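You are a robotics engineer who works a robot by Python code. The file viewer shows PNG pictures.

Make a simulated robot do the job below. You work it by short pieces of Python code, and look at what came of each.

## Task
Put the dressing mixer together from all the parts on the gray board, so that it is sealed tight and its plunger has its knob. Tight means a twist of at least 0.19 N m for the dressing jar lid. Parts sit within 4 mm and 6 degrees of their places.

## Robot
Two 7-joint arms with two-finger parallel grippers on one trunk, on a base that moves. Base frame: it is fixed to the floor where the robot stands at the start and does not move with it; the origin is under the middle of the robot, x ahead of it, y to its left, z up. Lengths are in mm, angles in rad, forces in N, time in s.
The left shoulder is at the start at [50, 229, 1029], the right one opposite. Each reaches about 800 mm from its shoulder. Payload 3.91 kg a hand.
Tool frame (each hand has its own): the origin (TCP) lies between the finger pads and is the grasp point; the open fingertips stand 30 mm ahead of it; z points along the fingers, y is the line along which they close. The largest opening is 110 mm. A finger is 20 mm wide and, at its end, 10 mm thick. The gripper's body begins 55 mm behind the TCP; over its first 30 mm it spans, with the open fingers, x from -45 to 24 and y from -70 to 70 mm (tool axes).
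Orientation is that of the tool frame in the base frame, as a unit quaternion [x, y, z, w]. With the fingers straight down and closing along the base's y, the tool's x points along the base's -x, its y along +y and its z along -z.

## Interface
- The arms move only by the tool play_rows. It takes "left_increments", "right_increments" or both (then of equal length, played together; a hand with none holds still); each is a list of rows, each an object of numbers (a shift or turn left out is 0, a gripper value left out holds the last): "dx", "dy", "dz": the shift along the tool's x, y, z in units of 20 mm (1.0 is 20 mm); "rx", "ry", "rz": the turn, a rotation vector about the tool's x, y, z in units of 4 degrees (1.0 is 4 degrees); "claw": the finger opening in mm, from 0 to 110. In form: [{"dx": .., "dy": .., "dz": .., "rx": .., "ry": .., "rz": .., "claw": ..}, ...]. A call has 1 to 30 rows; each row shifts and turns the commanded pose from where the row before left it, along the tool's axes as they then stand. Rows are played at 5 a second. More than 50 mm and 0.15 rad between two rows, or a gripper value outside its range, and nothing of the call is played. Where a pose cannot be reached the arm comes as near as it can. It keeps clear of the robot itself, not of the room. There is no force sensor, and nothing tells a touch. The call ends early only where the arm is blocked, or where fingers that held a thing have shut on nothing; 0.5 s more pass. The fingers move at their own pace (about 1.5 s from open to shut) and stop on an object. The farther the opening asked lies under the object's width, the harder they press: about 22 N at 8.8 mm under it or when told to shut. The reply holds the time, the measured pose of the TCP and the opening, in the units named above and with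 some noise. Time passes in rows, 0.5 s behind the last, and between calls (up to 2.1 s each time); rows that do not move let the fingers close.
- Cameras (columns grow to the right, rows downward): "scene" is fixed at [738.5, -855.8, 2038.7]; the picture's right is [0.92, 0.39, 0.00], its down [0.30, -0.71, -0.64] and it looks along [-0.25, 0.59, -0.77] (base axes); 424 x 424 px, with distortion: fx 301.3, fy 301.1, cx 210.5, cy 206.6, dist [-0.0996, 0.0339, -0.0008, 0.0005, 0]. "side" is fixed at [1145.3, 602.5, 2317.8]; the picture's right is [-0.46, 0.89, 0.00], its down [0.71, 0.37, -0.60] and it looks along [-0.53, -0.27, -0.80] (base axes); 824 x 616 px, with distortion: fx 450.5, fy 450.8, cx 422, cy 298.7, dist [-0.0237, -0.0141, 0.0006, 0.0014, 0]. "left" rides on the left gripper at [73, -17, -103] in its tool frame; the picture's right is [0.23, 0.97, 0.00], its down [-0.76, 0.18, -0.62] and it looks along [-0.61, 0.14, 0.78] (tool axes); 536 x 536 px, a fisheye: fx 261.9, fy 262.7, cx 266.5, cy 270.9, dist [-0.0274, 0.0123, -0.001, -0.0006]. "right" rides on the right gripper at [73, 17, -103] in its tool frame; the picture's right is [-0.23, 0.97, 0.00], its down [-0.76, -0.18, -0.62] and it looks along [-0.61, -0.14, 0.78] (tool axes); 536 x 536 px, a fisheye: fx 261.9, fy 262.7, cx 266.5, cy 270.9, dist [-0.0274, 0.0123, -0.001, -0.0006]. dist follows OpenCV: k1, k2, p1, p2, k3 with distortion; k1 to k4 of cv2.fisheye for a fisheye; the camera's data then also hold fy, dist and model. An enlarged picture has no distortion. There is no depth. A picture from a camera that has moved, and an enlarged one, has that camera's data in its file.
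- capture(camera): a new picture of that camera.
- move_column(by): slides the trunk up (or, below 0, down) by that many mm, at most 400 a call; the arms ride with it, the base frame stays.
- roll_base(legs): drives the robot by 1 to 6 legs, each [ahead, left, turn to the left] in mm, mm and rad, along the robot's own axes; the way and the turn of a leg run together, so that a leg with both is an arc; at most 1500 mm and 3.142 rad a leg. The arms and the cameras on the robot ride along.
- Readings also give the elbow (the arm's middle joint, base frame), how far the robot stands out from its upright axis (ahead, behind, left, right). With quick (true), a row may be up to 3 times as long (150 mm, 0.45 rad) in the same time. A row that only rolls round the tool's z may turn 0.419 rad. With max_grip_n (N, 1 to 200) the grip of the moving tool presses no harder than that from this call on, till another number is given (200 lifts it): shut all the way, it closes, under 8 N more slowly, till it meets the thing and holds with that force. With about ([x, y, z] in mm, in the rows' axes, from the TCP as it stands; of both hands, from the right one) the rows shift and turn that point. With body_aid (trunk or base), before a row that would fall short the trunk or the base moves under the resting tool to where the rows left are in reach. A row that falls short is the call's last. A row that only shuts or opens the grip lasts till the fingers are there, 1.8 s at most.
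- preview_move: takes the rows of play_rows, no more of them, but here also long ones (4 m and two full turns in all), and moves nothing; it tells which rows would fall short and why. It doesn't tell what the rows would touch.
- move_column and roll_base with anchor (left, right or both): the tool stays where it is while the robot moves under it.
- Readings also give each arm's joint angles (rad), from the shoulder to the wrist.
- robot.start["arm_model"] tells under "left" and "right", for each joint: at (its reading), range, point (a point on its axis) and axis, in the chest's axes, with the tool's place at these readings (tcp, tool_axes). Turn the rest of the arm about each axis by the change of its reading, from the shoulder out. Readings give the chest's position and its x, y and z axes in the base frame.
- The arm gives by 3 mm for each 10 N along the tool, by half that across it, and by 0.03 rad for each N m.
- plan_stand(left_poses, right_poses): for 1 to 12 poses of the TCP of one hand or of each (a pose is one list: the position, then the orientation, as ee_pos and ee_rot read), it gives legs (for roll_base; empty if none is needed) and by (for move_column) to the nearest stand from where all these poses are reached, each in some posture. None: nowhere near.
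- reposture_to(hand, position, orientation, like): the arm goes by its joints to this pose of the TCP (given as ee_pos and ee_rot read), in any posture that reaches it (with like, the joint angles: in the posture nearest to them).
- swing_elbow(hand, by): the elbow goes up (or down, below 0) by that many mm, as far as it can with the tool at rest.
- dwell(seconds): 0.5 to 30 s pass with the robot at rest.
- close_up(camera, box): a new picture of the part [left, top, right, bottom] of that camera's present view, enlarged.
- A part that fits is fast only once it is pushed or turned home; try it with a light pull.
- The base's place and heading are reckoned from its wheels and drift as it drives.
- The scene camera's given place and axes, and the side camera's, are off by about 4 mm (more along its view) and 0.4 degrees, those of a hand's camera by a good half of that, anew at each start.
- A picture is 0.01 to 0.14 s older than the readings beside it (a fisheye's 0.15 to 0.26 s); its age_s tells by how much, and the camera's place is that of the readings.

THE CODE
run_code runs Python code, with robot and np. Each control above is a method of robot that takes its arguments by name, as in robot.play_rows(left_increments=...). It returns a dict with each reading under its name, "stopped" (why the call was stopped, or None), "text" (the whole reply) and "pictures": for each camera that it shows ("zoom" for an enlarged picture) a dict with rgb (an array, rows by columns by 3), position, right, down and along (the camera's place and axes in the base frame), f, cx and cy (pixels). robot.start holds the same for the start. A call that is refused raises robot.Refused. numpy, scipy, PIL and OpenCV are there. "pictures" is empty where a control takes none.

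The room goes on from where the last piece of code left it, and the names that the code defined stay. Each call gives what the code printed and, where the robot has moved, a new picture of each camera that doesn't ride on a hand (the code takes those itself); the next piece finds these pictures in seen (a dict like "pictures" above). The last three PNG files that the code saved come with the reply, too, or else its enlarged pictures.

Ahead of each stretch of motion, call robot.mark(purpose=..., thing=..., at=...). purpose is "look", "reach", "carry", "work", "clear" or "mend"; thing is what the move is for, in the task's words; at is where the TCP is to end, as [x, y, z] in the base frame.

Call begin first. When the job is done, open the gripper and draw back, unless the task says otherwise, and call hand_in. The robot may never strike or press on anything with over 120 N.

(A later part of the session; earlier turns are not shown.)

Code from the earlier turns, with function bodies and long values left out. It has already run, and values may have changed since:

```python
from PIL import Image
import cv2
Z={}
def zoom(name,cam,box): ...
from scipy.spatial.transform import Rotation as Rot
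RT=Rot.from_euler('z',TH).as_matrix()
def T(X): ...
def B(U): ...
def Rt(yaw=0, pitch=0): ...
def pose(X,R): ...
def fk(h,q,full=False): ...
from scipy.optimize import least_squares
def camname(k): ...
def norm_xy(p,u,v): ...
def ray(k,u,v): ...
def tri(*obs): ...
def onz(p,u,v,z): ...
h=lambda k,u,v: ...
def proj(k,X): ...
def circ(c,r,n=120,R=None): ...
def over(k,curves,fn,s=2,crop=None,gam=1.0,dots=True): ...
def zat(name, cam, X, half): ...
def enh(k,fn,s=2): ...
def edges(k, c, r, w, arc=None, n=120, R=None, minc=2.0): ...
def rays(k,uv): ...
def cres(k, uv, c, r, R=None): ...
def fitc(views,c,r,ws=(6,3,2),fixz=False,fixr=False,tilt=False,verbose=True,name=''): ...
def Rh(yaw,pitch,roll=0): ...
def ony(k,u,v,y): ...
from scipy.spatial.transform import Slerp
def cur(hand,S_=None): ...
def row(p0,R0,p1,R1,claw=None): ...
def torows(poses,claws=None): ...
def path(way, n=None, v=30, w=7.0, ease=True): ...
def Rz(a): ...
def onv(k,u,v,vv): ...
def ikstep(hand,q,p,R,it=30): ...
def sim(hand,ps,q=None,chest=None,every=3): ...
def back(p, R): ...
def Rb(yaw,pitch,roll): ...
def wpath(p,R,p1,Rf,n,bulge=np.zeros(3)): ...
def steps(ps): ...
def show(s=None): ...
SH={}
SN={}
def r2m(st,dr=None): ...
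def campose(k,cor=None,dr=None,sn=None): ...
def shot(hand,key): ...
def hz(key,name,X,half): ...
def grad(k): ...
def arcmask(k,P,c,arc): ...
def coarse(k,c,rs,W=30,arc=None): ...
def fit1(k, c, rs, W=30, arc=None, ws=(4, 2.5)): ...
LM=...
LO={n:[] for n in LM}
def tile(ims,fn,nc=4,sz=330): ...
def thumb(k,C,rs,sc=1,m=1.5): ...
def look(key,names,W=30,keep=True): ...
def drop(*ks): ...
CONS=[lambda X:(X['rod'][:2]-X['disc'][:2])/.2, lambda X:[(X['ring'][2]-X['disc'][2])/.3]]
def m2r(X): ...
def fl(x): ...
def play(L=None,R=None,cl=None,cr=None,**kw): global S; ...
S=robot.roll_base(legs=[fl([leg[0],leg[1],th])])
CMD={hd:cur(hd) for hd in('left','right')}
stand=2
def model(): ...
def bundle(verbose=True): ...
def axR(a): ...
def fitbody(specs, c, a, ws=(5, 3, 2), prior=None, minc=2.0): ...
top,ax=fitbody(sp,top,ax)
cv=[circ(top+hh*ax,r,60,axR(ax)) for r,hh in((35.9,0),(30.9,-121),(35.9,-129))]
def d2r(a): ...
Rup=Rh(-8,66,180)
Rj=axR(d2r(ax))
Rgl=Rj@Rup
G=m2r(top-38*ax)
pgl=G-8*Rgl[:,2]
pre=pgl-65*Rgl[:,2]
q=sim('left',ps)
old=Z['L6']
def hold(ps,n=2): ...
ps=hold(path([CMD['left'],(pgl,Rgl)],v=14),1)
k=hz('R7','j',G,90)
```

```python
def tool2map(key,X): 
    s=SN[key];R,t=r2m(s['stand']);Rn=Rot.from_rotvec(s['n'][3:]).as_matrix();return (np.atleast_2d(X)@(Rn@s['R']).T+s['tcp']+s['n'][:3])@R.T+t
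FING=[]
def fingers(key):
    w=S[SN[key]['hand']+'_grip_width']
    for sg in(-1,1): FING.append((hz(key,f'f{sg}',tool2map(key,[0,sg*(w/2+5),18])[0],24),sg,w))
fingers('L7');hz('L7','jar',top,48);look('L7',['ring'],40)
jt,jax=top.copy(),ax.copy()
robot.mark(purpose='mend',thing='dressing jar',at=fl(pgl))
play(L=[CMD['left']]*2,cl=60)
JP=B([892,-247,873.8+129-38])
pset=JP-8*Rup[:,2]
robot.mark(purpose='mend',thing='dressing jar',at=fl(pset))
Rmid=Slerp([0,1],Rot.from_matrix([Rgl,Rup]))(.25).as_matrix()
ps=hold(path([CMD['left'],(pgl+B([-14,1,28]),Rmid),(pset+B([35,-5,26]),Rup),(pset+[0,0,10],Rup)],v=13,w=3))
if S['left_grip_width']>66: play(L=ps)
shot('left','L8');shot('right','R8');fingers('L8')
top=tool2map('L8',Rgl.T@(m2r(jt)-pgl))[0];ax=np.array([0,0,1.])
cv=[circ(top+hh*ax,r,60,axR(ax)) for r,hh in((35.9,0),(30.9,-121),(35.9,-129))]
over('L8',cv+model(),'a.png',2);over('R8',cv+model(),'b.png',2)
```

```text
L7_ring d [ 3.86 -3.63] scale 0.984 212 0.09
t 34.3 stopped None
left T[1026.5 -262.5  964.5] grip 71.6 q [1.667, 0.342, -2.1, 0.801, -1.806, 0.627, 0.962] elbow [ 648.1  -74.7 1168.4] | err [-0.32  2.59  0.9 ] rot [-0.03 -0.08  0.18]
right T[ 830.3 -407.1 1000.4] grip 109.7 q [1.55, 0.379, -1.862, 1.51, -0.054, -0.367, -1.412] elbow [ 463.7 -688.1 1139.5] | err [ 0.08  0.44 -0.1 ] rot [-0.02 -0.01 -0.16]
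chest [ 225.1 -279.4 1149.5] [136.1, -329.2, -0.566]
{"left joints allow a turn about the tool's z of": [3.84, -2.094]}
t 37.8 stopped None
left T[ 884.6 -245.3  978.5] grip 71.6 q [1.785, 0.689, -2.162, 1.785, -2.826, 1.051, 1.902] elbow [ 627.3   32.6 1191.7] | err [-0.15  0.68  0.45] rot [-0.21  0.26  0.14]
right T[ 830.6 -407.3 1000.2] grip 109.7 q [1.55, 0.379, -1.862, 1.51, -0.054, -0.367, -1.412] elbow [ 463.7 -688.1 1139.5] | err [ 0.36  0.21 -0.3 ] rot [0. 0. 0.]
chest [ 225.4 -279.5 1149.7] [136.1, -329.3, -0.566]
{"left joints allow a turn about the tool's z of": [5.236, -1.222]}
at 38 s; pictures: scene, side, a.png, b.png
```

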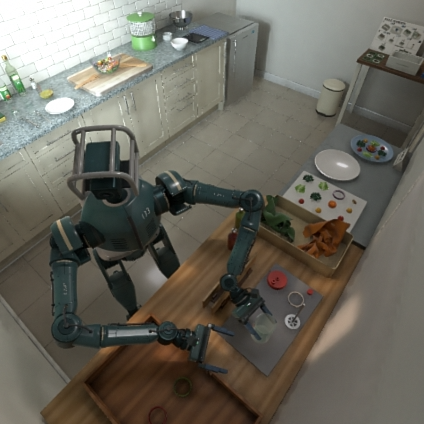

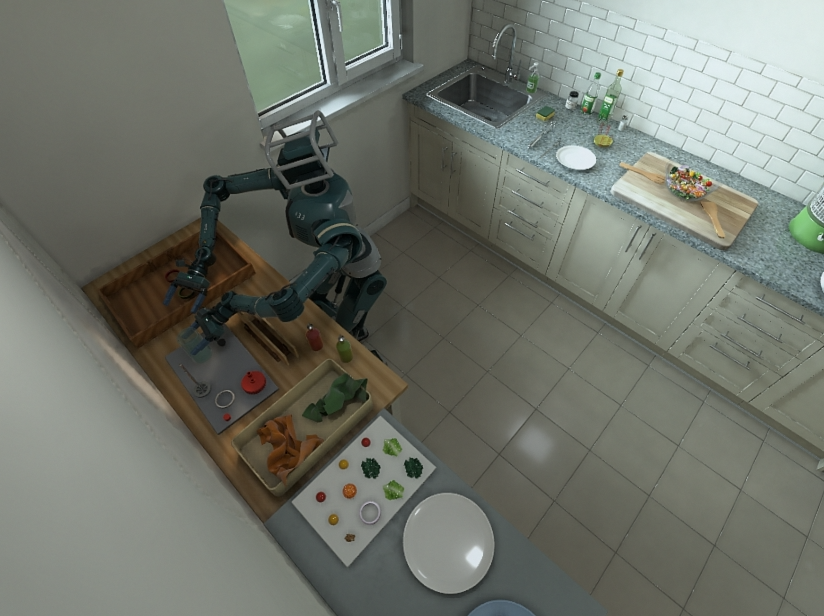

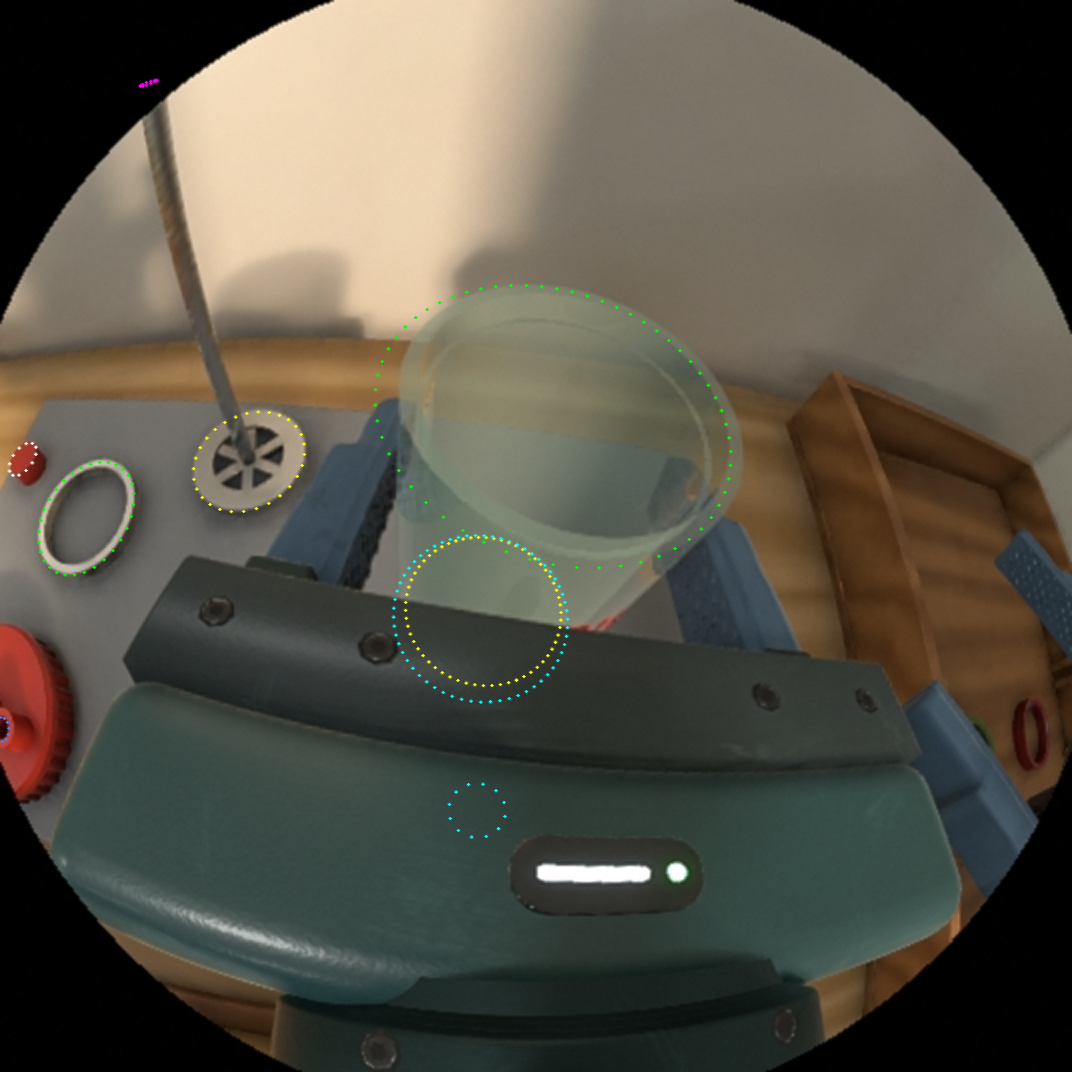

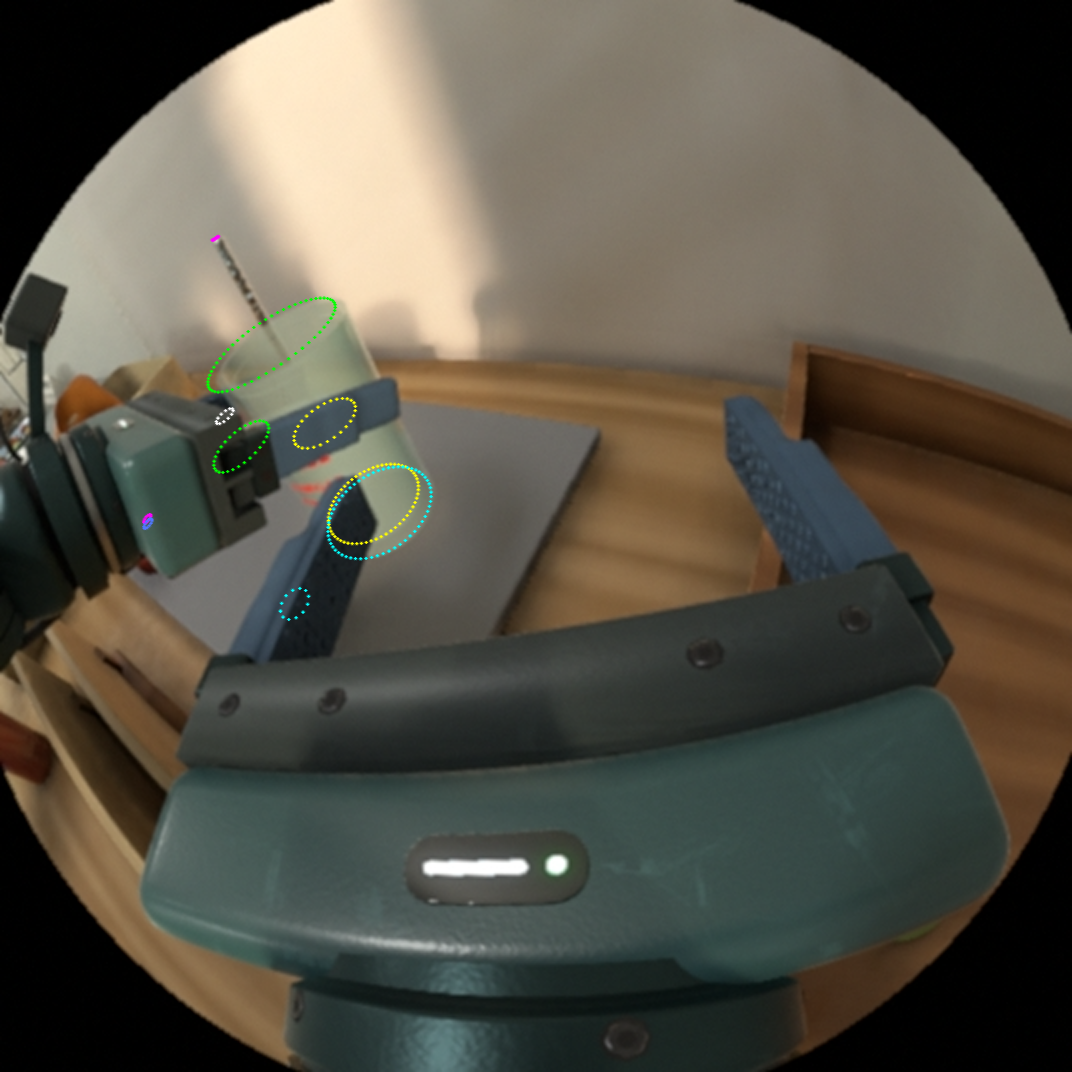

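```python
ims=look('L8',['cap','ring','disc'],40)
zat('c8_j','scene',top-[0,0,55],80);zat('s8_j','side',top-[0,0,55],80);hz('L8','jar',top,48);hz('R8','jar',top,48)
C,sc,ne,md=fit1('c8_j',top,[35.9,32.4],20);print(T(C),sc)
C2,sc,ne,md=fit1('s8_j',top,[35.9,32.4],20);print(T(C2),sc)
top=tri(('c8_j',*proj('c8_j',C)[0]),('s8_j',*proj('s8_j',C2)[0]));print(top);top=top[0]
sp=[(k,r,hh,None) for k in('c8_j','s8_j') for r,hh in((35.9,0),(32.4,0),(30.9,-121))]
top,ax=fitbody(sp,top,np.array([0,0,1.]),ws=(4,3,2))
cv=[circ(top+hh*ax,r,60,axR(ax)) for r,hh in((35.9,0),(30.9,-121),(35.9,-129))]
def obsfit(name,keys,c,rs,a=None,W=30):
    # centre pixels of a (tilted) circle in several pictures, kept as a landmark
    LM[name]=(np.array(c,float),rs);LO[name]=[];ims=[];Rr=axR(np.array([0,0,1.]) if a is None else a)
    for k in keys:
        o,M=campose(k);dv=(c-o)/np.linalg.norm(c-o);e1=np.cross(dv,[0,1,0.]);e1/=np.linalg.norm(e1);e2=np.cross(dv,e1)
        pxmm=np.linalg.norm(proj(k,c+e1)[0]-proj(k,c)[0]);gx,gy=grad(k);best=(-1,)
        for sc in(.98,.99,1,1.01,1.02):
            UV=[proj(k,circ(c,r*sc,90,Rr)) for r in rs];t=np.vstack([np.roll(u,-1,0)-np.roll(u,1,0) for u in UV]);UV=np.vstack(UV);t/=np.linalg.norm(t,axis=1)[:,None]
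            du,dw=[g.ravel() for g in np.meshgrid(np.arange(-W,W+1),np.arange(-W,W+1))]
            x=np.clip(np.round(UV[:,0][None]+du[:,None]).astype(int),0,gx.shape[1]-1);y=np.clip(np.round(UV[:,1][None]+dw[:,None]).astype(int),0,gx.shape[0]-1)
            g=np.sqrt(np.linalg.norm(gx[y,x]*t[None,:,1,None]-gy[y,x]*t[None,:,0,None],axis=-1)).mean(1);j=g.argmax();best=max(best,(g[j],du[j],dw[j],sc))
        u,v=proj(k,c)[0];oo,dd=ray(k,u+best[1],v+best[2]);c1=oo+dd*np.linalg.norm(c-o);x=np.array([0,0,best[3]])
        for w in(4,2.5):
            E=[edges(k,c1+x[0]*e1+x[1]*e2,r*x[2],w,R=Rr,minc=1.2) for r in rs]
            s=least_squares(lambda y:np.concatenate([cres(k,e,c1+y[0]*e1+y[1]*e2,r*y[2],Rr) for e,r in zip(E,rs) if len(e)]),x,loss='cauchy',f_scale=.6,x_scale='jac');x=s.x
        C=c1+x[0]*e1+x[1]*e2;print(k,'off',(RT.T@(C-c)).round(2),'scale',x[2].round(4),'med',np.median(abs(s.fun)).round(2))
        LO[name].append((k,*proj(k,C)[0]));im=over(k,[circ(C,r*x[2],40,Rr) for r in rs],None,1);cv2.putText(im,k,(4,20),0,.8,(255,255,0),2);ims.append(im)
    return ims
ims+=obsfit('jheld0',['c8_j','s8_j','L8_jar','R8_jar'],top,[35.9,32.4],ax)
ims+=obsfit('jtilt0',['c_m','s_m','L5_jar','L7_jar'],jt,[35.9,32.4],jax)
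tile(ims,'a.png',4,340)
bundle()
tile([Z[k]['rgb'] for k,_,_ in FING],'b.png',2,536)
```

```text
L8_cap d [ 0.83 -0.1 ] scale 1.002 118 0.04
L8_ring d [ 0.69 -0.09] scale 1.003 240 0.14
L8_disc d [ 0.58 -0.35] scale 1.004 115 0.01
[ 886.7 -248.9 1013.2] 1.0041955509752687
[ 887.  -248.  1013.2] 0.995067980166574
(array([ 785.6, -480.7, 1012.5]), [0.2, 0.2])
fit [ 887.  -248.6 1012.6] axis [ 0.012 -0.012  1.   ] [111, 105, 57, 118, 113, 34] rms 0.74
c8_j off [-0.33 -0.06 -0.  ] scale 1.002 med 0.24
s8_j off [ 0.06  0.01 -0.01] scale 1.0006 med 0.23
L8_jar off [ 0.16 -0.01  0.16] scale 1.0008 med 0.25
R8_jar off [ 0.24 -0.73 -1.43] scale 0.9959 med 0.23
c_m off [-0.15  0.05  0.  ] scale 1.0014 med 0.22
s_m off [ 0.28 -0.07  0.08] scale 1.0002 med 0.24
L5_jar off [-0.07  0.34 -0.22] scale 0.9978 med 0.23
L7_jar off [0.68 0.53 0.17] scale 0.9664 med 0.26
scene [  1.14   0.37 -10.01] [-0.22  0.04  0.08] sd [2.08 1.82 2.94]
side [0.19 0.88 3.59] [ 0.13  0.15 -0.06] sd [2.23 2.24 3.31]
left [0.14 0.56 1.27] [ 0.2  -0.06  0.11] sd [1.19 0.86 1.01]
right [-0.13 -1.39 -2.6 ] [-0.02 -0.14 -0.07] sd [1.14 1.03 1.25]
drift {0: (array([0., 0.]), np.float64(0.0)), 1: (array([-5.59,  4.61]), np.float64(-0.35)), 2: (array([-5.45,  3.34]), np.float64(-0.63))}
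L0 [-0.32  0.19  0.14] [-0.02 -0.02  0.  ] | L2 [-0.18 -0.59  0.22] [-0.07 -0.07 -0.05] | L3 [-0.06  0.98 -0.16] [0.07 0.02 0.02] | L5 [ 0.6  -0.26 -0.76] [-0.11 -0.08 -0.09] | L7 [-0.83  0.04  1.24] [0.2  0.12 0.11] | L8 [ 0.22  0.07 -0.66] [-0.08 -0.07 -0.04] | R0 [ 0.07 -0.13 -0.05] [-0.03  0.   -0.02] | R2 [ 0.25 -0.42 -0.45] [-0.07  0.   -0.  ] | R3 [-0.07  0.1   0.1 ] [-0.04  0.04  0.02] | R5 [-0.06 -0.28  0.12] [ 0.04 -0.    0.03] | R8 [-0.01  0.4   0.4 ] [ 0.05 -0.02  0.01] | 
hole [819.6 -16.8 900.5] reck [824.2 -19.4 900.5] [0.0, 0.1, 0.1, 0.0, 0.1]
spout [813.4 -42.  908.5] reck [818.3 -44.7 908.5] [0.0, 0.0, 0.1, 0.0, 0.1]
cap [955.5  23.  885.3] reck [959.7  21.9 885.3] [0.1, 0.0, 0.0, 0.1, 0.0, 0.0, 0.0, 0.0, 0.0]
ring [924.1 -40.3 880.3] reck [929.  -41.8 880.3] [0.0, 0.0, 0.1, 0.1, 0.0, 0.0, 0.0, 0.1, 0.1, 0.1]
disc [ 958.9 -129.9  880.2] reck [ 964.7 -131.   880.2] [0.0, 0.0, 0.0, 0.1, 0.0, 0.0, 0.0, 0.0, 0.1]
knob [ 807.7 -238.6  895.3] reck [ 814.7 -241.3  895.3] [0.1, 0.2, 0.1]
rod [ 959.  -130.  1058.3] reck [ 964.8 -131.1 1058.3] [0.0, 0.1, 0.1, 0.1]
jar0 [ 928.7 -236.4 1002.2] reck [ 935.8 -237.8 1002.2] [0.1, 0.0, 0.0, 0.1, 0.0, 0.1]
jheld0 [ 887.2 -248.7 1012.3] reck [ 894.3 -250.6 1012.3] [0.1, 0.1, 0.0, 0.0]
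jtilt0 [1038.1 -266.4  994.3] reck [1045.5 -266.6  994.3] [0.1, 0.1, 0.1, 0.1]
at 38 s; pictures: a.png, b.png
```

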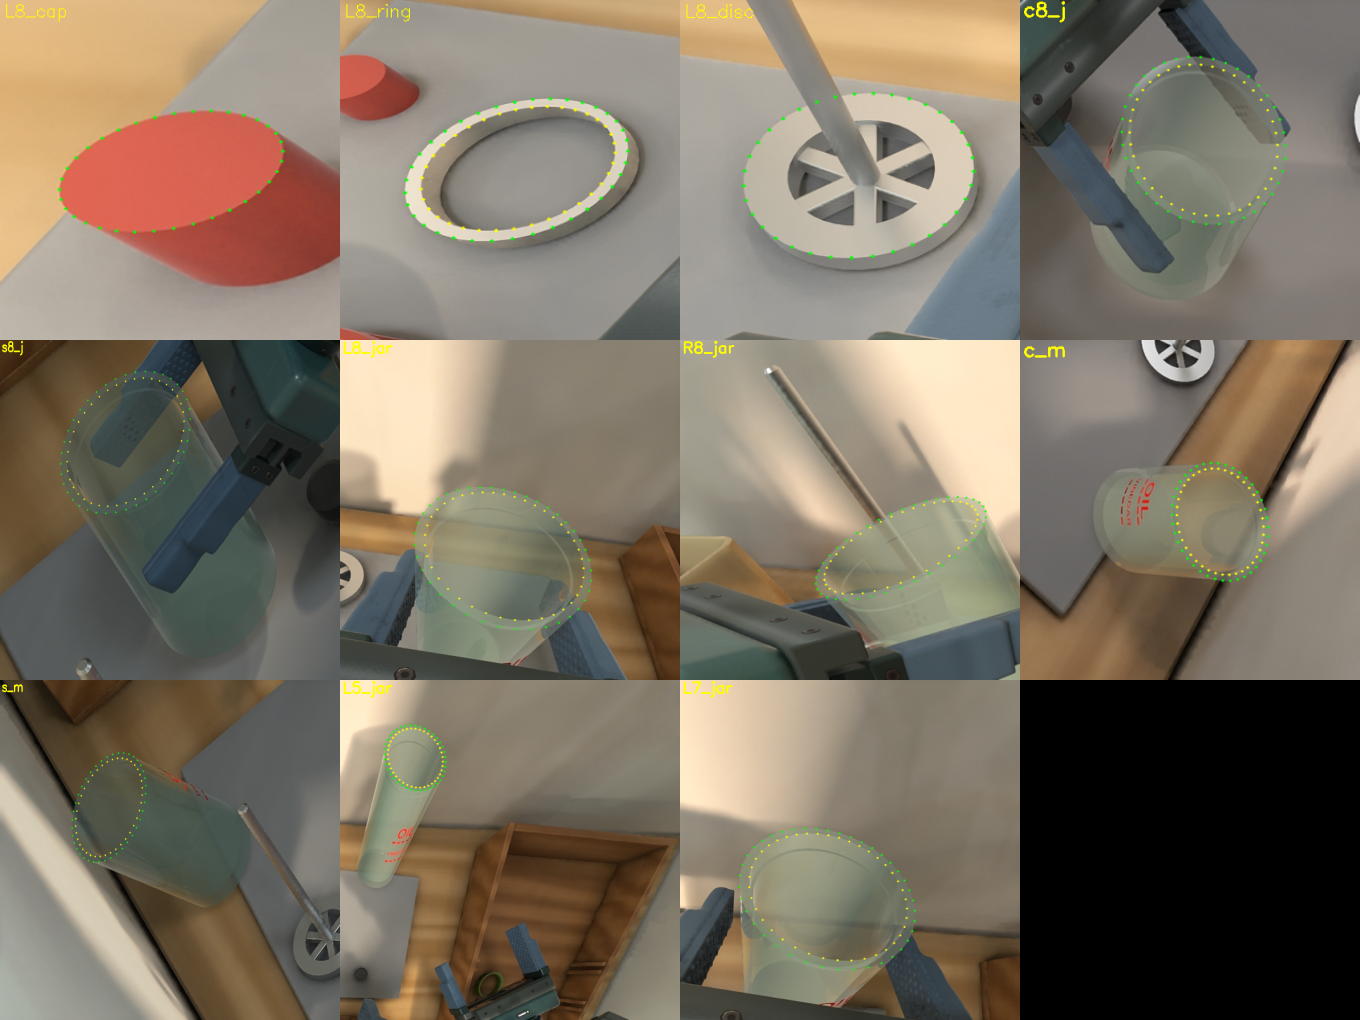

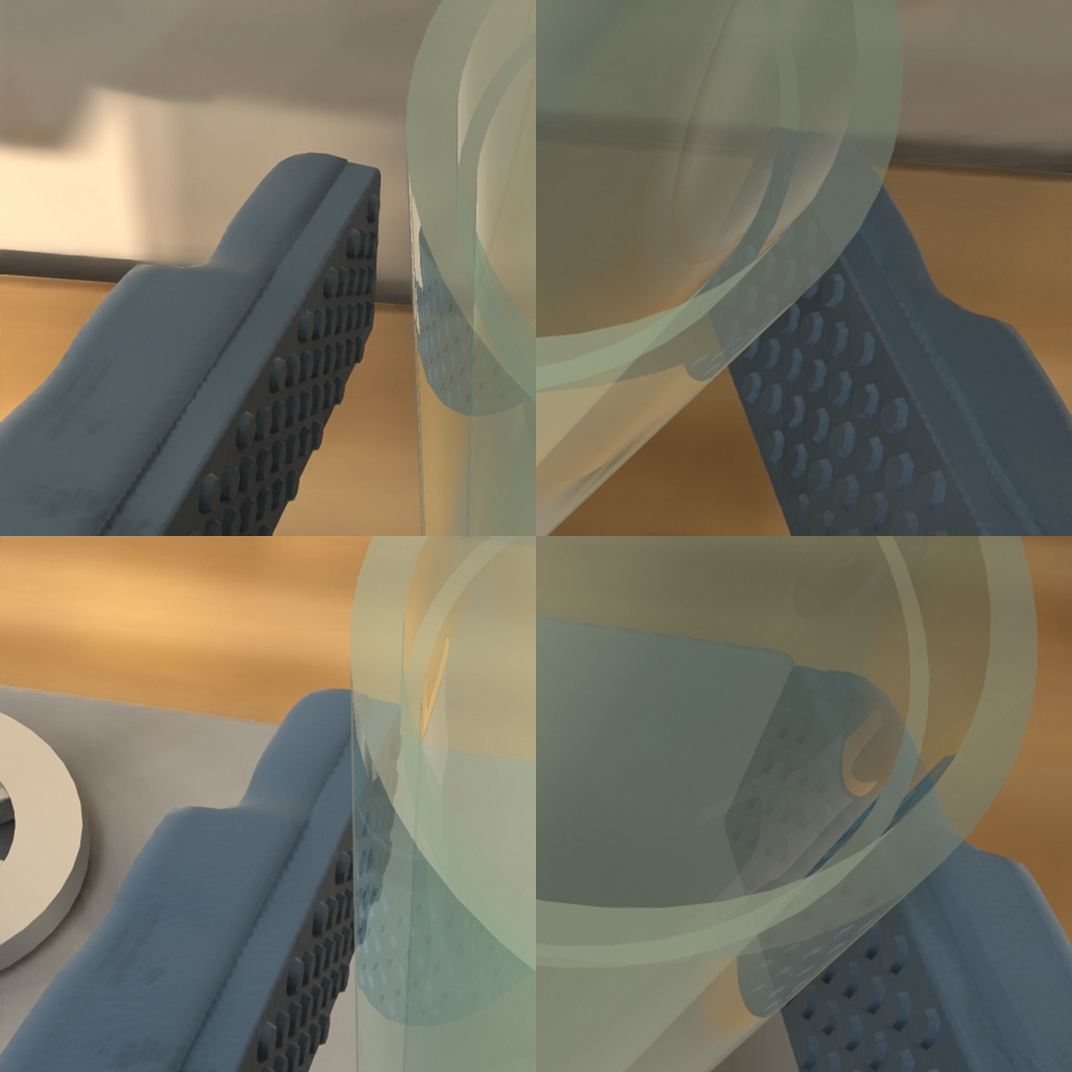

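```python
drop('L7_ring','L7_jar')
p,R=CMD['left'];Rfix=axR(d2r(ax)).T
play(L=hold(path([(p,R),(p-[0,0,10.2],Rfix@R)],n=4),2))
robot.mark(purpose='clear',thing='dressing jar',at=fl(B([868,-243,1055])))
play(L=[CMD['left']]*2,cl=104)
rod=m2r(LM['rod'][0]);Rp=Rh(-8,32,180);pgp=rod-[0,0,18]-8*Rp[:,2];pre=pgp-60*Rp[:,2]
ps=hold(path([CMD['left'],(B([870,-244,1055]),Rh(-8,60,180)),(B([890,-160,1108]),Rh(-8,38,180)),(pre,Rp)],v=18,w=4),2)
print(robot.preview_move(left_increments=torows(ps))['text'],len(ps))
robot.mark(purpose='reach',thing='plunger',at=fl(pgp))
play(L=ps,cl=[104]*9+[50])
shot('left','L9');shot('right','R9');fingers('L9')
LM['jar']=(LM['jheld0'][0]-[0,0,10.1],[35.9,32.4]);LO['jar']=[]
over('L9',model(),'a.png',2)
tile(look('L9',['cap','ring','disc','rod','jar'],30)+look('R9',['cap','ring','jar'],30)+look('c9',['jar'],15)+look('s9',['jar'],15),'b.png',5,270)
```

```text
t 39.1 stopped None
left T[ 885.4 -245.8  968.1] grip 71.6 q [1.843, 0.634, -2.295, 1.775, -2.859, 1.031, 2.04] elbow [ 629.    15.6 1206.2] | err [0.62 0.17 0.25] rot [-0.04 -0.09  0.17]
right T[ 830.6 -407.2 1000.3] grip 109.7 q [1.546, 0.379, -1.861, 1.51, -0.058, -0.367, -1.412] elbow [ 463.7 -688.1 1139.5] | err [ 0.33  0.3  -0.2 ] rot [-0.02 -0.01 -0.16]
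chest [ 223.9 -278.3 1150.2] [136.1, -329.3, -0.566]
{"left joints allow a turn about the tool's z of": [5.236, -1.047]}
t 39.9 stopped None
left T[ 885.5 -245.9  968.5] grip 103.7 q [1.841, 0.634, -2.293, 1.775, -2.859, 1.03, 2.04] elbow [ 630.6   17.9 1206.9] | err [0.74 0.1  0.65] rot [ 0.05 -0.02  0.25]
right T[ 830.3 -407.3 1000.4] grip 109.7 q [1.546, 0.379, -1.861, 1.51, -0.058, -0.367, -1.412] elbow [ 463.7 -688.1 1139.5] | err [ 0.04  0.22 -0.1 ] rot [-0.02 -0.01 -0.16]
chest [ 223.7 -278.4 1150.2] [136.1, -329.3, -0.566]
{"left joints allow a turn about the tool's z of": [5.236, -1.047]}
every row is in reach 19
t 43.6 stopped None
left T[ 928.8 -127.2 1100.5] grip 50.1 q [2.108, 0.806, -2.086, 1.328, -1.527, 1.096, 0.658] elbow [ 589.7   70.6 1256.3] | err [-0.33 -1.15  2.54] rot [-0.01 -0.16  0.01]
right T[ 830.2 -407.1 1000.6] grip 109.7 q [1.55, 0.379, -1.862, 1.51, -0.054, -0.367, -1.412] elbow [ 463.7 -688.1 1139.5] | err [-0.01  0.41  0.1 ] rot [-0.02 -0.01 -0.16]
chest [ 223.3 -279.7 1149.2] [136.1, -329.2, -0.566]
{"left joints allow a turn about the tool's z of": [3.665, -2.269]}
L9_cap d [-0.24  0.65] scale 0.999 120 0.01
L9_ring d [-0.23  0.98] scale 1.0 134 0.23
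L9_disc d [-0.6   1.23] scale 1.001 113 0.23
L9_rod d [-0.67  1.05] scale 1.029 118 0.02
L9_jar d [-0.35  3.49] scale 0.996 160 0.19
R9_cap d [ 0.68 -0.75] scale 0.995 102 0.04
R9_ring d [ 0.5  -1.02] scale 1.001 240 0.24
R9_jar d [-0.63  0.32] scale 0.996 221 0.22
c9_jar d [0.14 1.5 ] scale 1.003 211 0.23
s9_jar d [4.15 1.17] scale 0.997 87 0.91
at 44 s; pictures: scene, side, a.png, b.png
```

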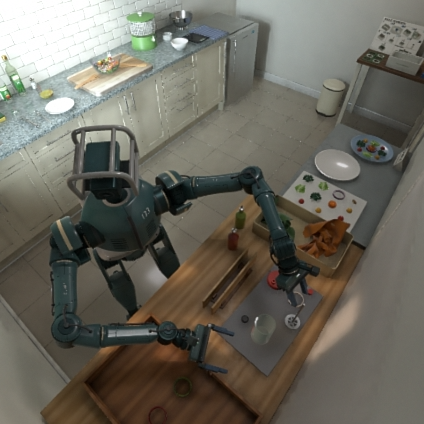

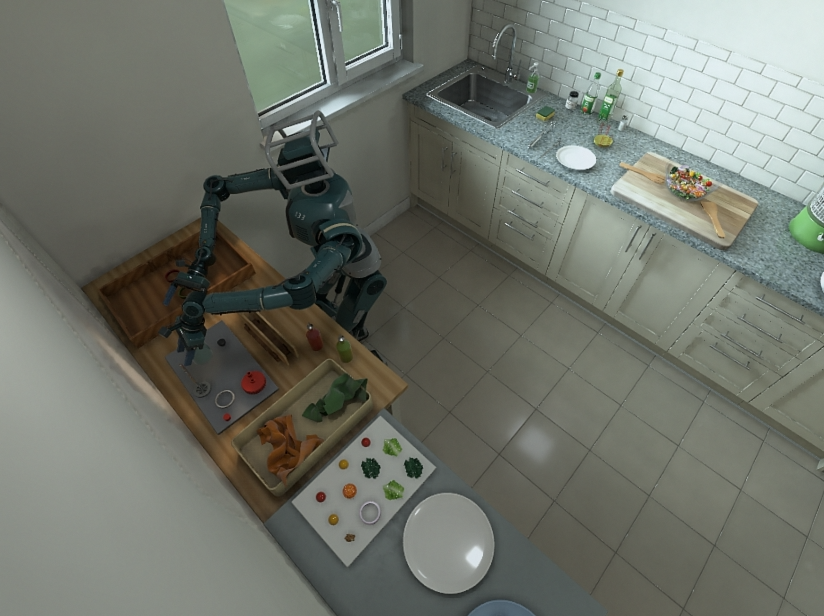

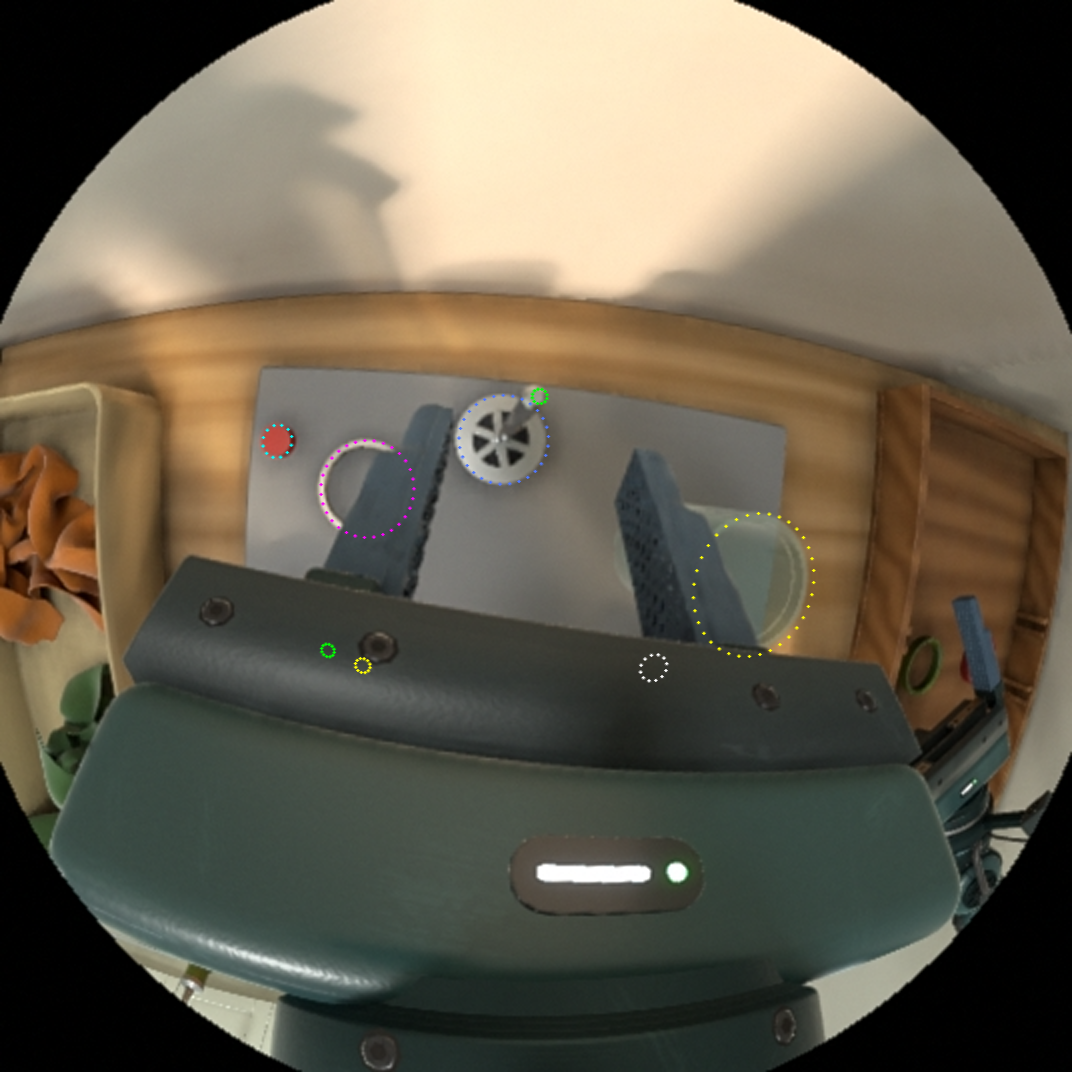

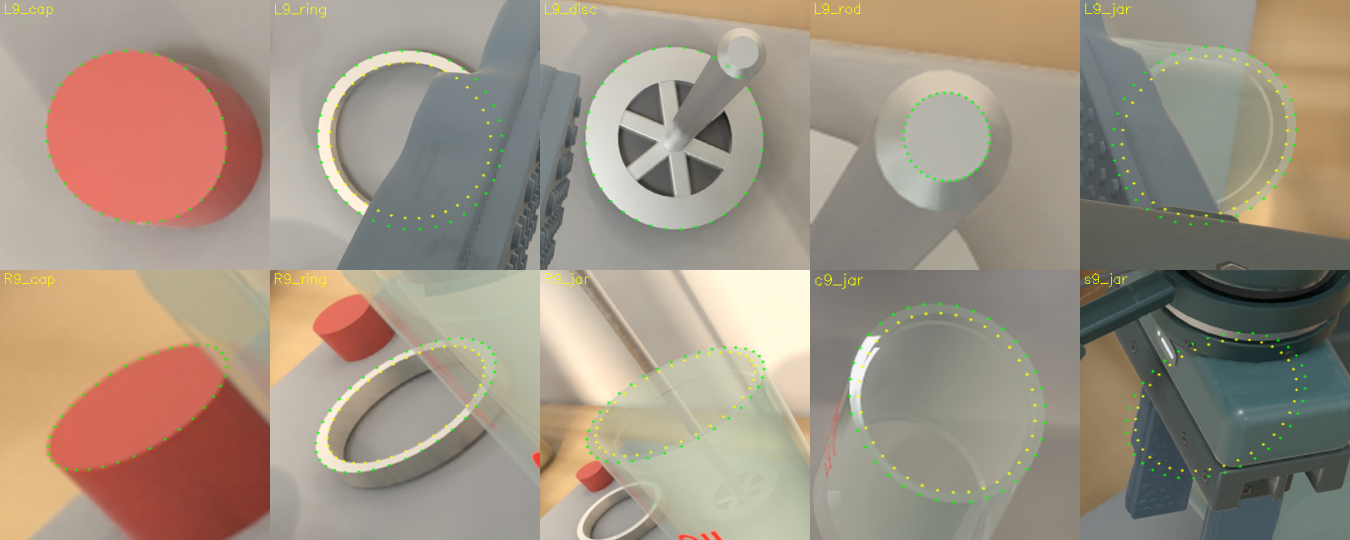

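```python
drop('s9_jar')
CONS.append(lambda X:[(X['jar'][2]-X['jar0'][2])/.2] if 'jar' in X else [0])
bundle()
ims=[]
for k,sg,w in FING[-2:]+FING[:1]:
    pts=[[x,sg*(w/2+yy),z] for x in(-10,10) for yy in(0,10) for z in(30,20,10,0)]
    ims.append(over(k,[tool2map(SH[k],pts)],None,2))
for i,im in enumerate(ims): Image.fromarray(im).save('abc'[i]+'.png')
def map2tool(key,X):
    o=tool2map(key,[0,0,0])[0];A=tool2map(key,np.eye(3))-o;return A@(np.array(X)-o)
print(map2tool('L8',LM['jheld0'][0]))
```

```text
scene [ 2.41 -0.47 -9.07] [-0.25  0.03  0.09] sd [2.14 1.78 3.01]
side [-1.14 -0.57  3.53] [ 0.07  0.19 -0.08] sd [2.27 2.21 3.37]
left [0.09 0.98 1.42] [ 0.2  -0.01  0.1 ] sd [1.19 0.84 1.02]
right [-0.65 -1.42 -2.97] [-0.09 -0.16 -0.09] sd [1.14 1.01 1.24]
drift {0: (array([0., 0.]), np.float64(0.0)), 1: (array([-4.48,  4.92]), np.float64(-0.39)), 2: (array([-4.13,  3.54]), np.float64(-0.62))}
L0 [-0.21  0.17  0.14] [-0.01 -0.03 -0.  ] | L2 [-0.2  -0.54  0.2 ] [-0.02 -0.04 -0.04] | L3 [-0.16  1.12 -0.23] [0.1  0.03 0.03] | L5 [ 0.39 -0.03 -0.75] [-0.08 -0.05 -0.12] | L8 [-0.14  0.38 -0.43] [-0.02 -0.05 -0.02] | L9 [ 0.04 -0.76  1.02] [-0.01  0.    0.08] | R0 [ 0.06 -0.1  -0.04] [-0.02  0.   -0.01] | R2 [ 0.32 -0.47 -0.57] [-0.07 -0.03 -0.01] | R3 [-0.    0.05  0.01] [-0.04  0.02 -0.  ] | R5 [-0.16 -0.26  0.04] [ 0.05  0.   -0.  ] | R8 [-0.19  0.46  0.33] [ 0.04 -0.02  0.02] | R9 [0.06 0.18 0.32] [0.   0.07 0.08] | 
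hole [820.  -16.2 900.6] reck [823.5 -19.4 900.6] [0.0, 0.1, 0.0, 0.0, 0.0]
spout [813.8 -41.4 908.6] reck [817.5 -44.7 908.6] [0.0, 0.0, 0.1, 0.0, 0.0]
cap [955.8  23.6 885.4] reck [958.8  21.8 885.4] [0.1, 0.0, 0.0, 0.1, 0.1, 0.0, 0.0, 0.0, 0.0, 0.1, 0.0]
ring [924.5 -39.7 880.4] reck [928.2 -41.8 880.4] [0.0, 0.1, 0.1, 0.1, 0.0, 0.0, 0.0, 0.0, 0.1, 0.1, 0.1]
disc [ 959.2 -129.3  880.3] reck [ 963.8 -130.9  880.3] [0.0, 0.0, 0.0, 0.1, 0.0, 0.0, 0.0, 0.0, 0.1, 0.1]
knob [ 808.1 -237.7  895.4] reck [ 813.9 -241.   895.4] [0.1, 0.1, 0.1]
rod [ 959.3 -129.3 1058.5] reck [ 963.9 -130.9 1058.5] [0.1, 0.1, 0.1, 0.1, 0.0]
jar0 [ 929.1 -235.6 1002.3] reck [ 934.9 -237.6 1002.3] [0.0, 0.0, 0.0, 0.1, 0.0, 0.0]
jheld0 [ 887.5 -247.9 1012.4] reck [ 893.4 -250.3 1012.4] [0.1, 0.1, 0.0, 0.0]
jtilt0 [1038.4 -265.6  994.5] reck [1044.5 -266.4  994.5] [0.1, 0.1, 0.1]
jar [ 887.6 -246.3 1002.2] reck [ 893.5 -248.7 1002.2] [0.0, 0.0, 0.0]
[35.279  4.255 -5.296]
at 44 s; pictures: a.png, b.png, c.png
```

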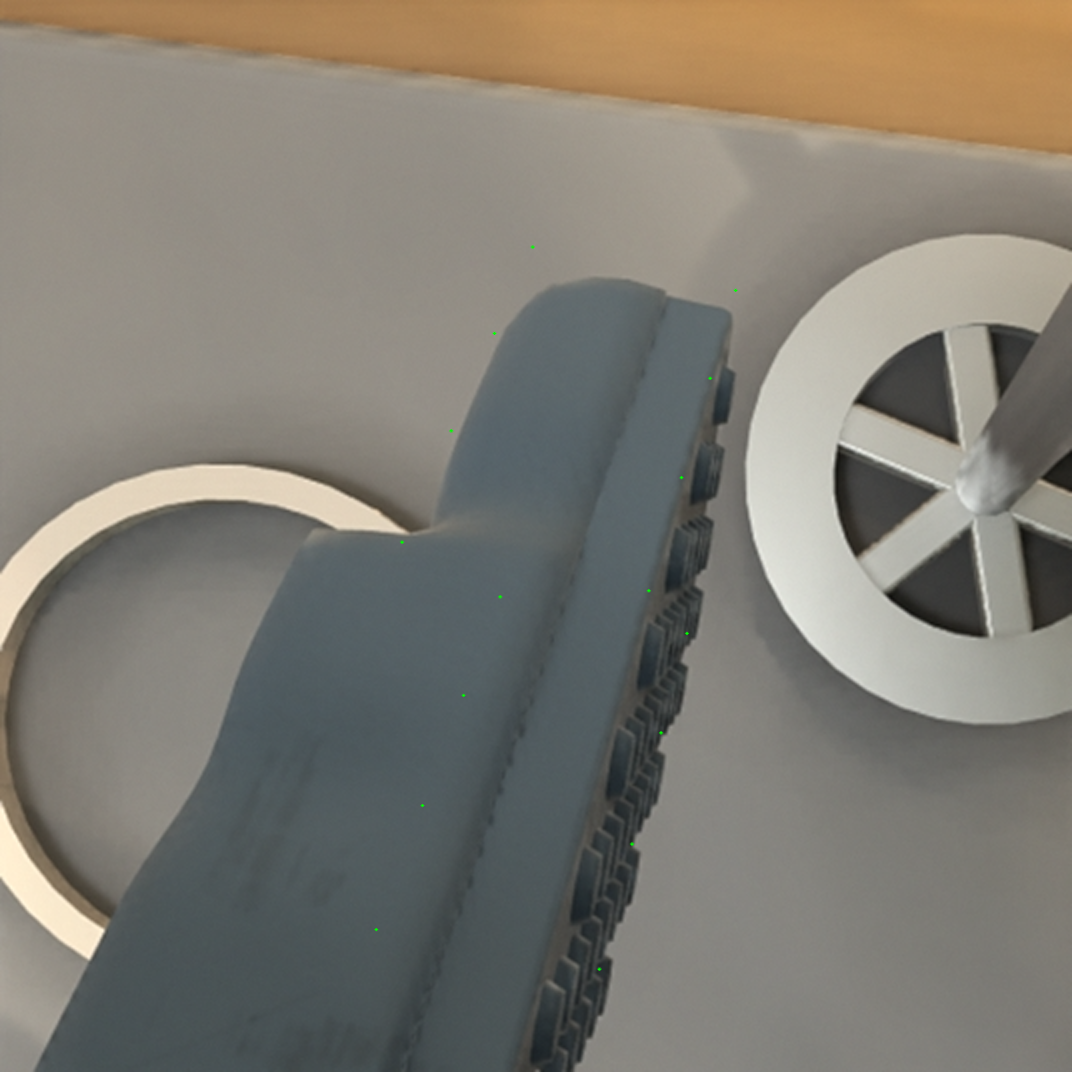

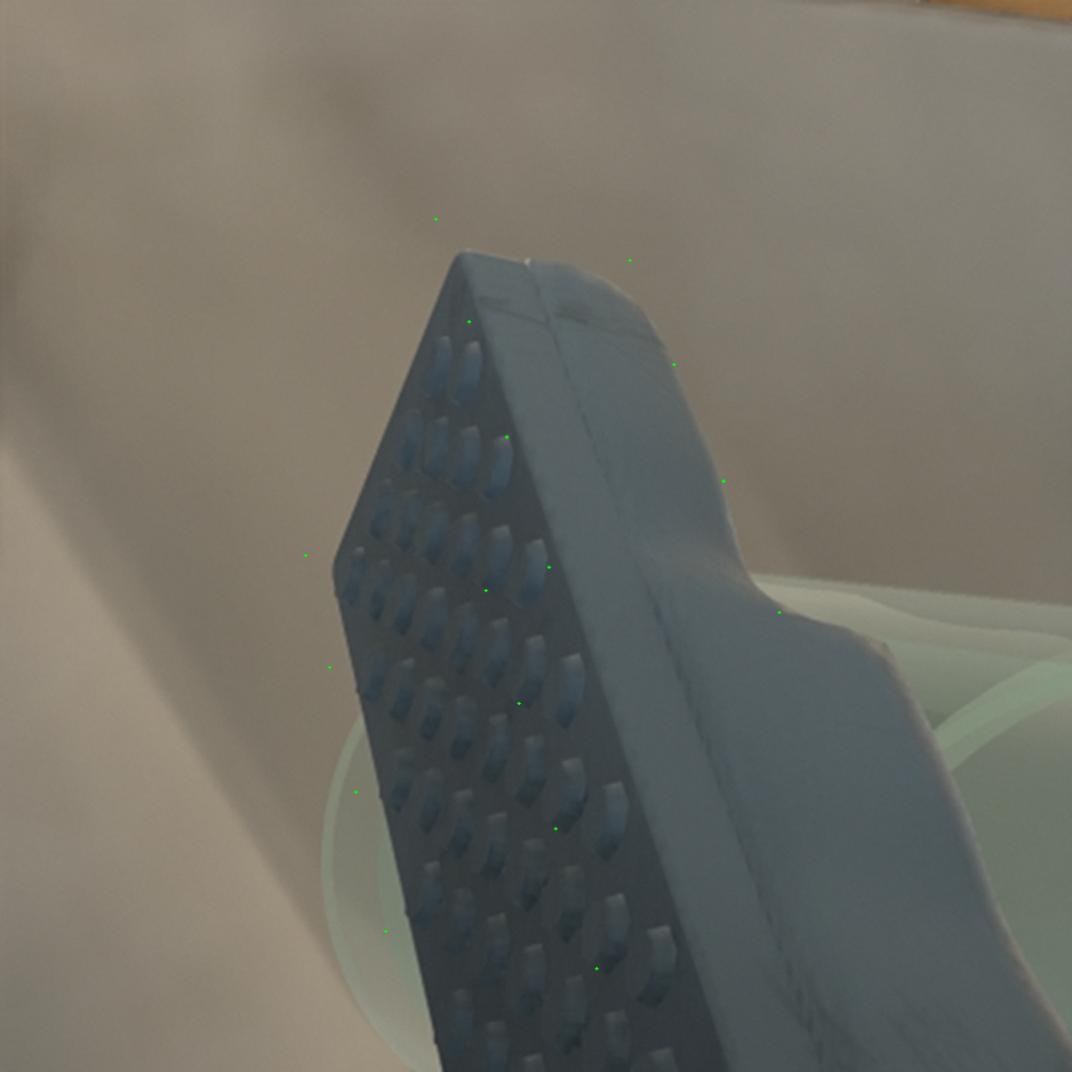

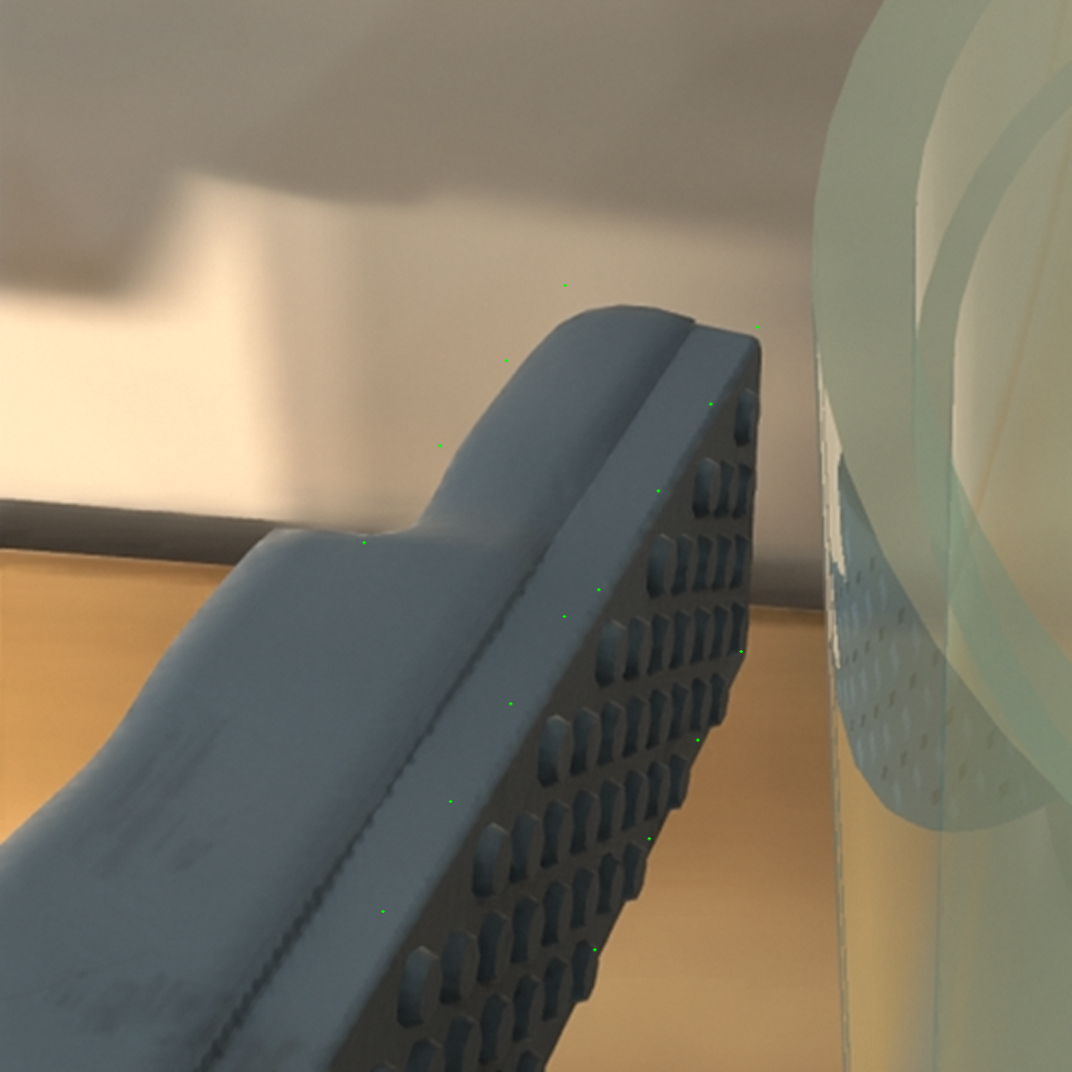

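```python
for k,s in SN.items():
    if 'R' in s:
        campose(k);p=Z[k];print(k,(s['R'].T@(p['position']-s['tcp'])).round(2),np.degrees(Rot.from_matrix(s['R'].T@p['M']).as_rotvec()).round(2))
for k in('L8','L8_jar','L8_f1','L8_cap','L9','L9_f1','L9_rod','L7','L7_f1'):print(k,Z[k]['position'],Z[k]['along'],Z[k]['age_s'])
print(map2tool('L7',jt),Rgl.T@(m2r(jt)-pgl))
```

```text
L2 [  72.15  -18.   -102.1 ] [-32.57 -25.93  73.63]
R2 [  72.44   14.59 -104.11] [-27.48 -34.42  98.87]
L3 [  72.52  -17.12 -102.5 ] [-32.67 -25.8   73.67]
R3 [  71.46   16.15 -104.56] [-27.35 -34.34  98.84]
L4 [  71.68  -16.7  -102.91] [-32.6  -25.87  73.6 ]
R4 [  73.2    16.5  -102.09] [-27.38 -34.65  98.77]
L5 [  72.29  -16.38 -103.32] [-32.52 -25.8   73.72]
R5 [  69.87   17.45 -102.5 ] [-27.53 -34.35  98.83]
L6 [  73.16  -18.35 -102.82] [-32.54 -25.75  73.83]
R6 [  69.85   17.69 -102.54] [-27.46 -34.45  98.74]
L6b [  73.16  -18.35 -102.82] [-32.54 -25.75  73.83]
L7 [  72.77  -17.37 -103.56] [-32.48 -25.71  73.67]
R7 [  69.87   17.71 -102.45] [-27.46 -34.45  98.75]
L8 [  72.43  -15.03 -102.88] [-32.45 -25.72  73.73]
R8 [  69.97   17.35 -102.5 ] [-27.58 -34.35  98.83]
L9 [  71.13  -17.83 -100.56] [-32.57 -25.82  73.85]
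R9 [  69.97   17.71 -102.48] [-27.44 -34.45  98.73]
L8 [ 731.9 -437.  1086.7] [ 0.368 -0.32  -0.873] 0.225
L8_jar [ 731.9 -437.  1086.7] [ 0.368 -0.32  -0.873] 0.225
L8_f1 [ 731.9 -437.  1086.7] [ 0.368 -0.32  -0.873] 0.225
L8_cap [ 731.9 -437.  1086.7] [ 0.368 -0.32  -0.873] 0.225
L9 [ 872.4 -361.7 1223.5] [-0.147 -0.09  -0.985] 0.23
L9_f1 [ 872.4 -361.7 1223.5] [-0.147 -0.09  -0.985] 0.23
L9_rod [ 872.4 -361.7 1223.5] [-0.147 -0.09  -0.985] 0.23
L7 [ 898.3 -503.1 1085.9] [ 0.09  -0.23  -0.969] 0.222
L7_f1 [ 898.3 -503.1 1085.9] [ 0.09  -0.23  -0.969] 0.222
[34.584  1.297 -6.544] [34.155  0.805 -8.036]
at 44 s; pictures: none, as the robot has not moved
```

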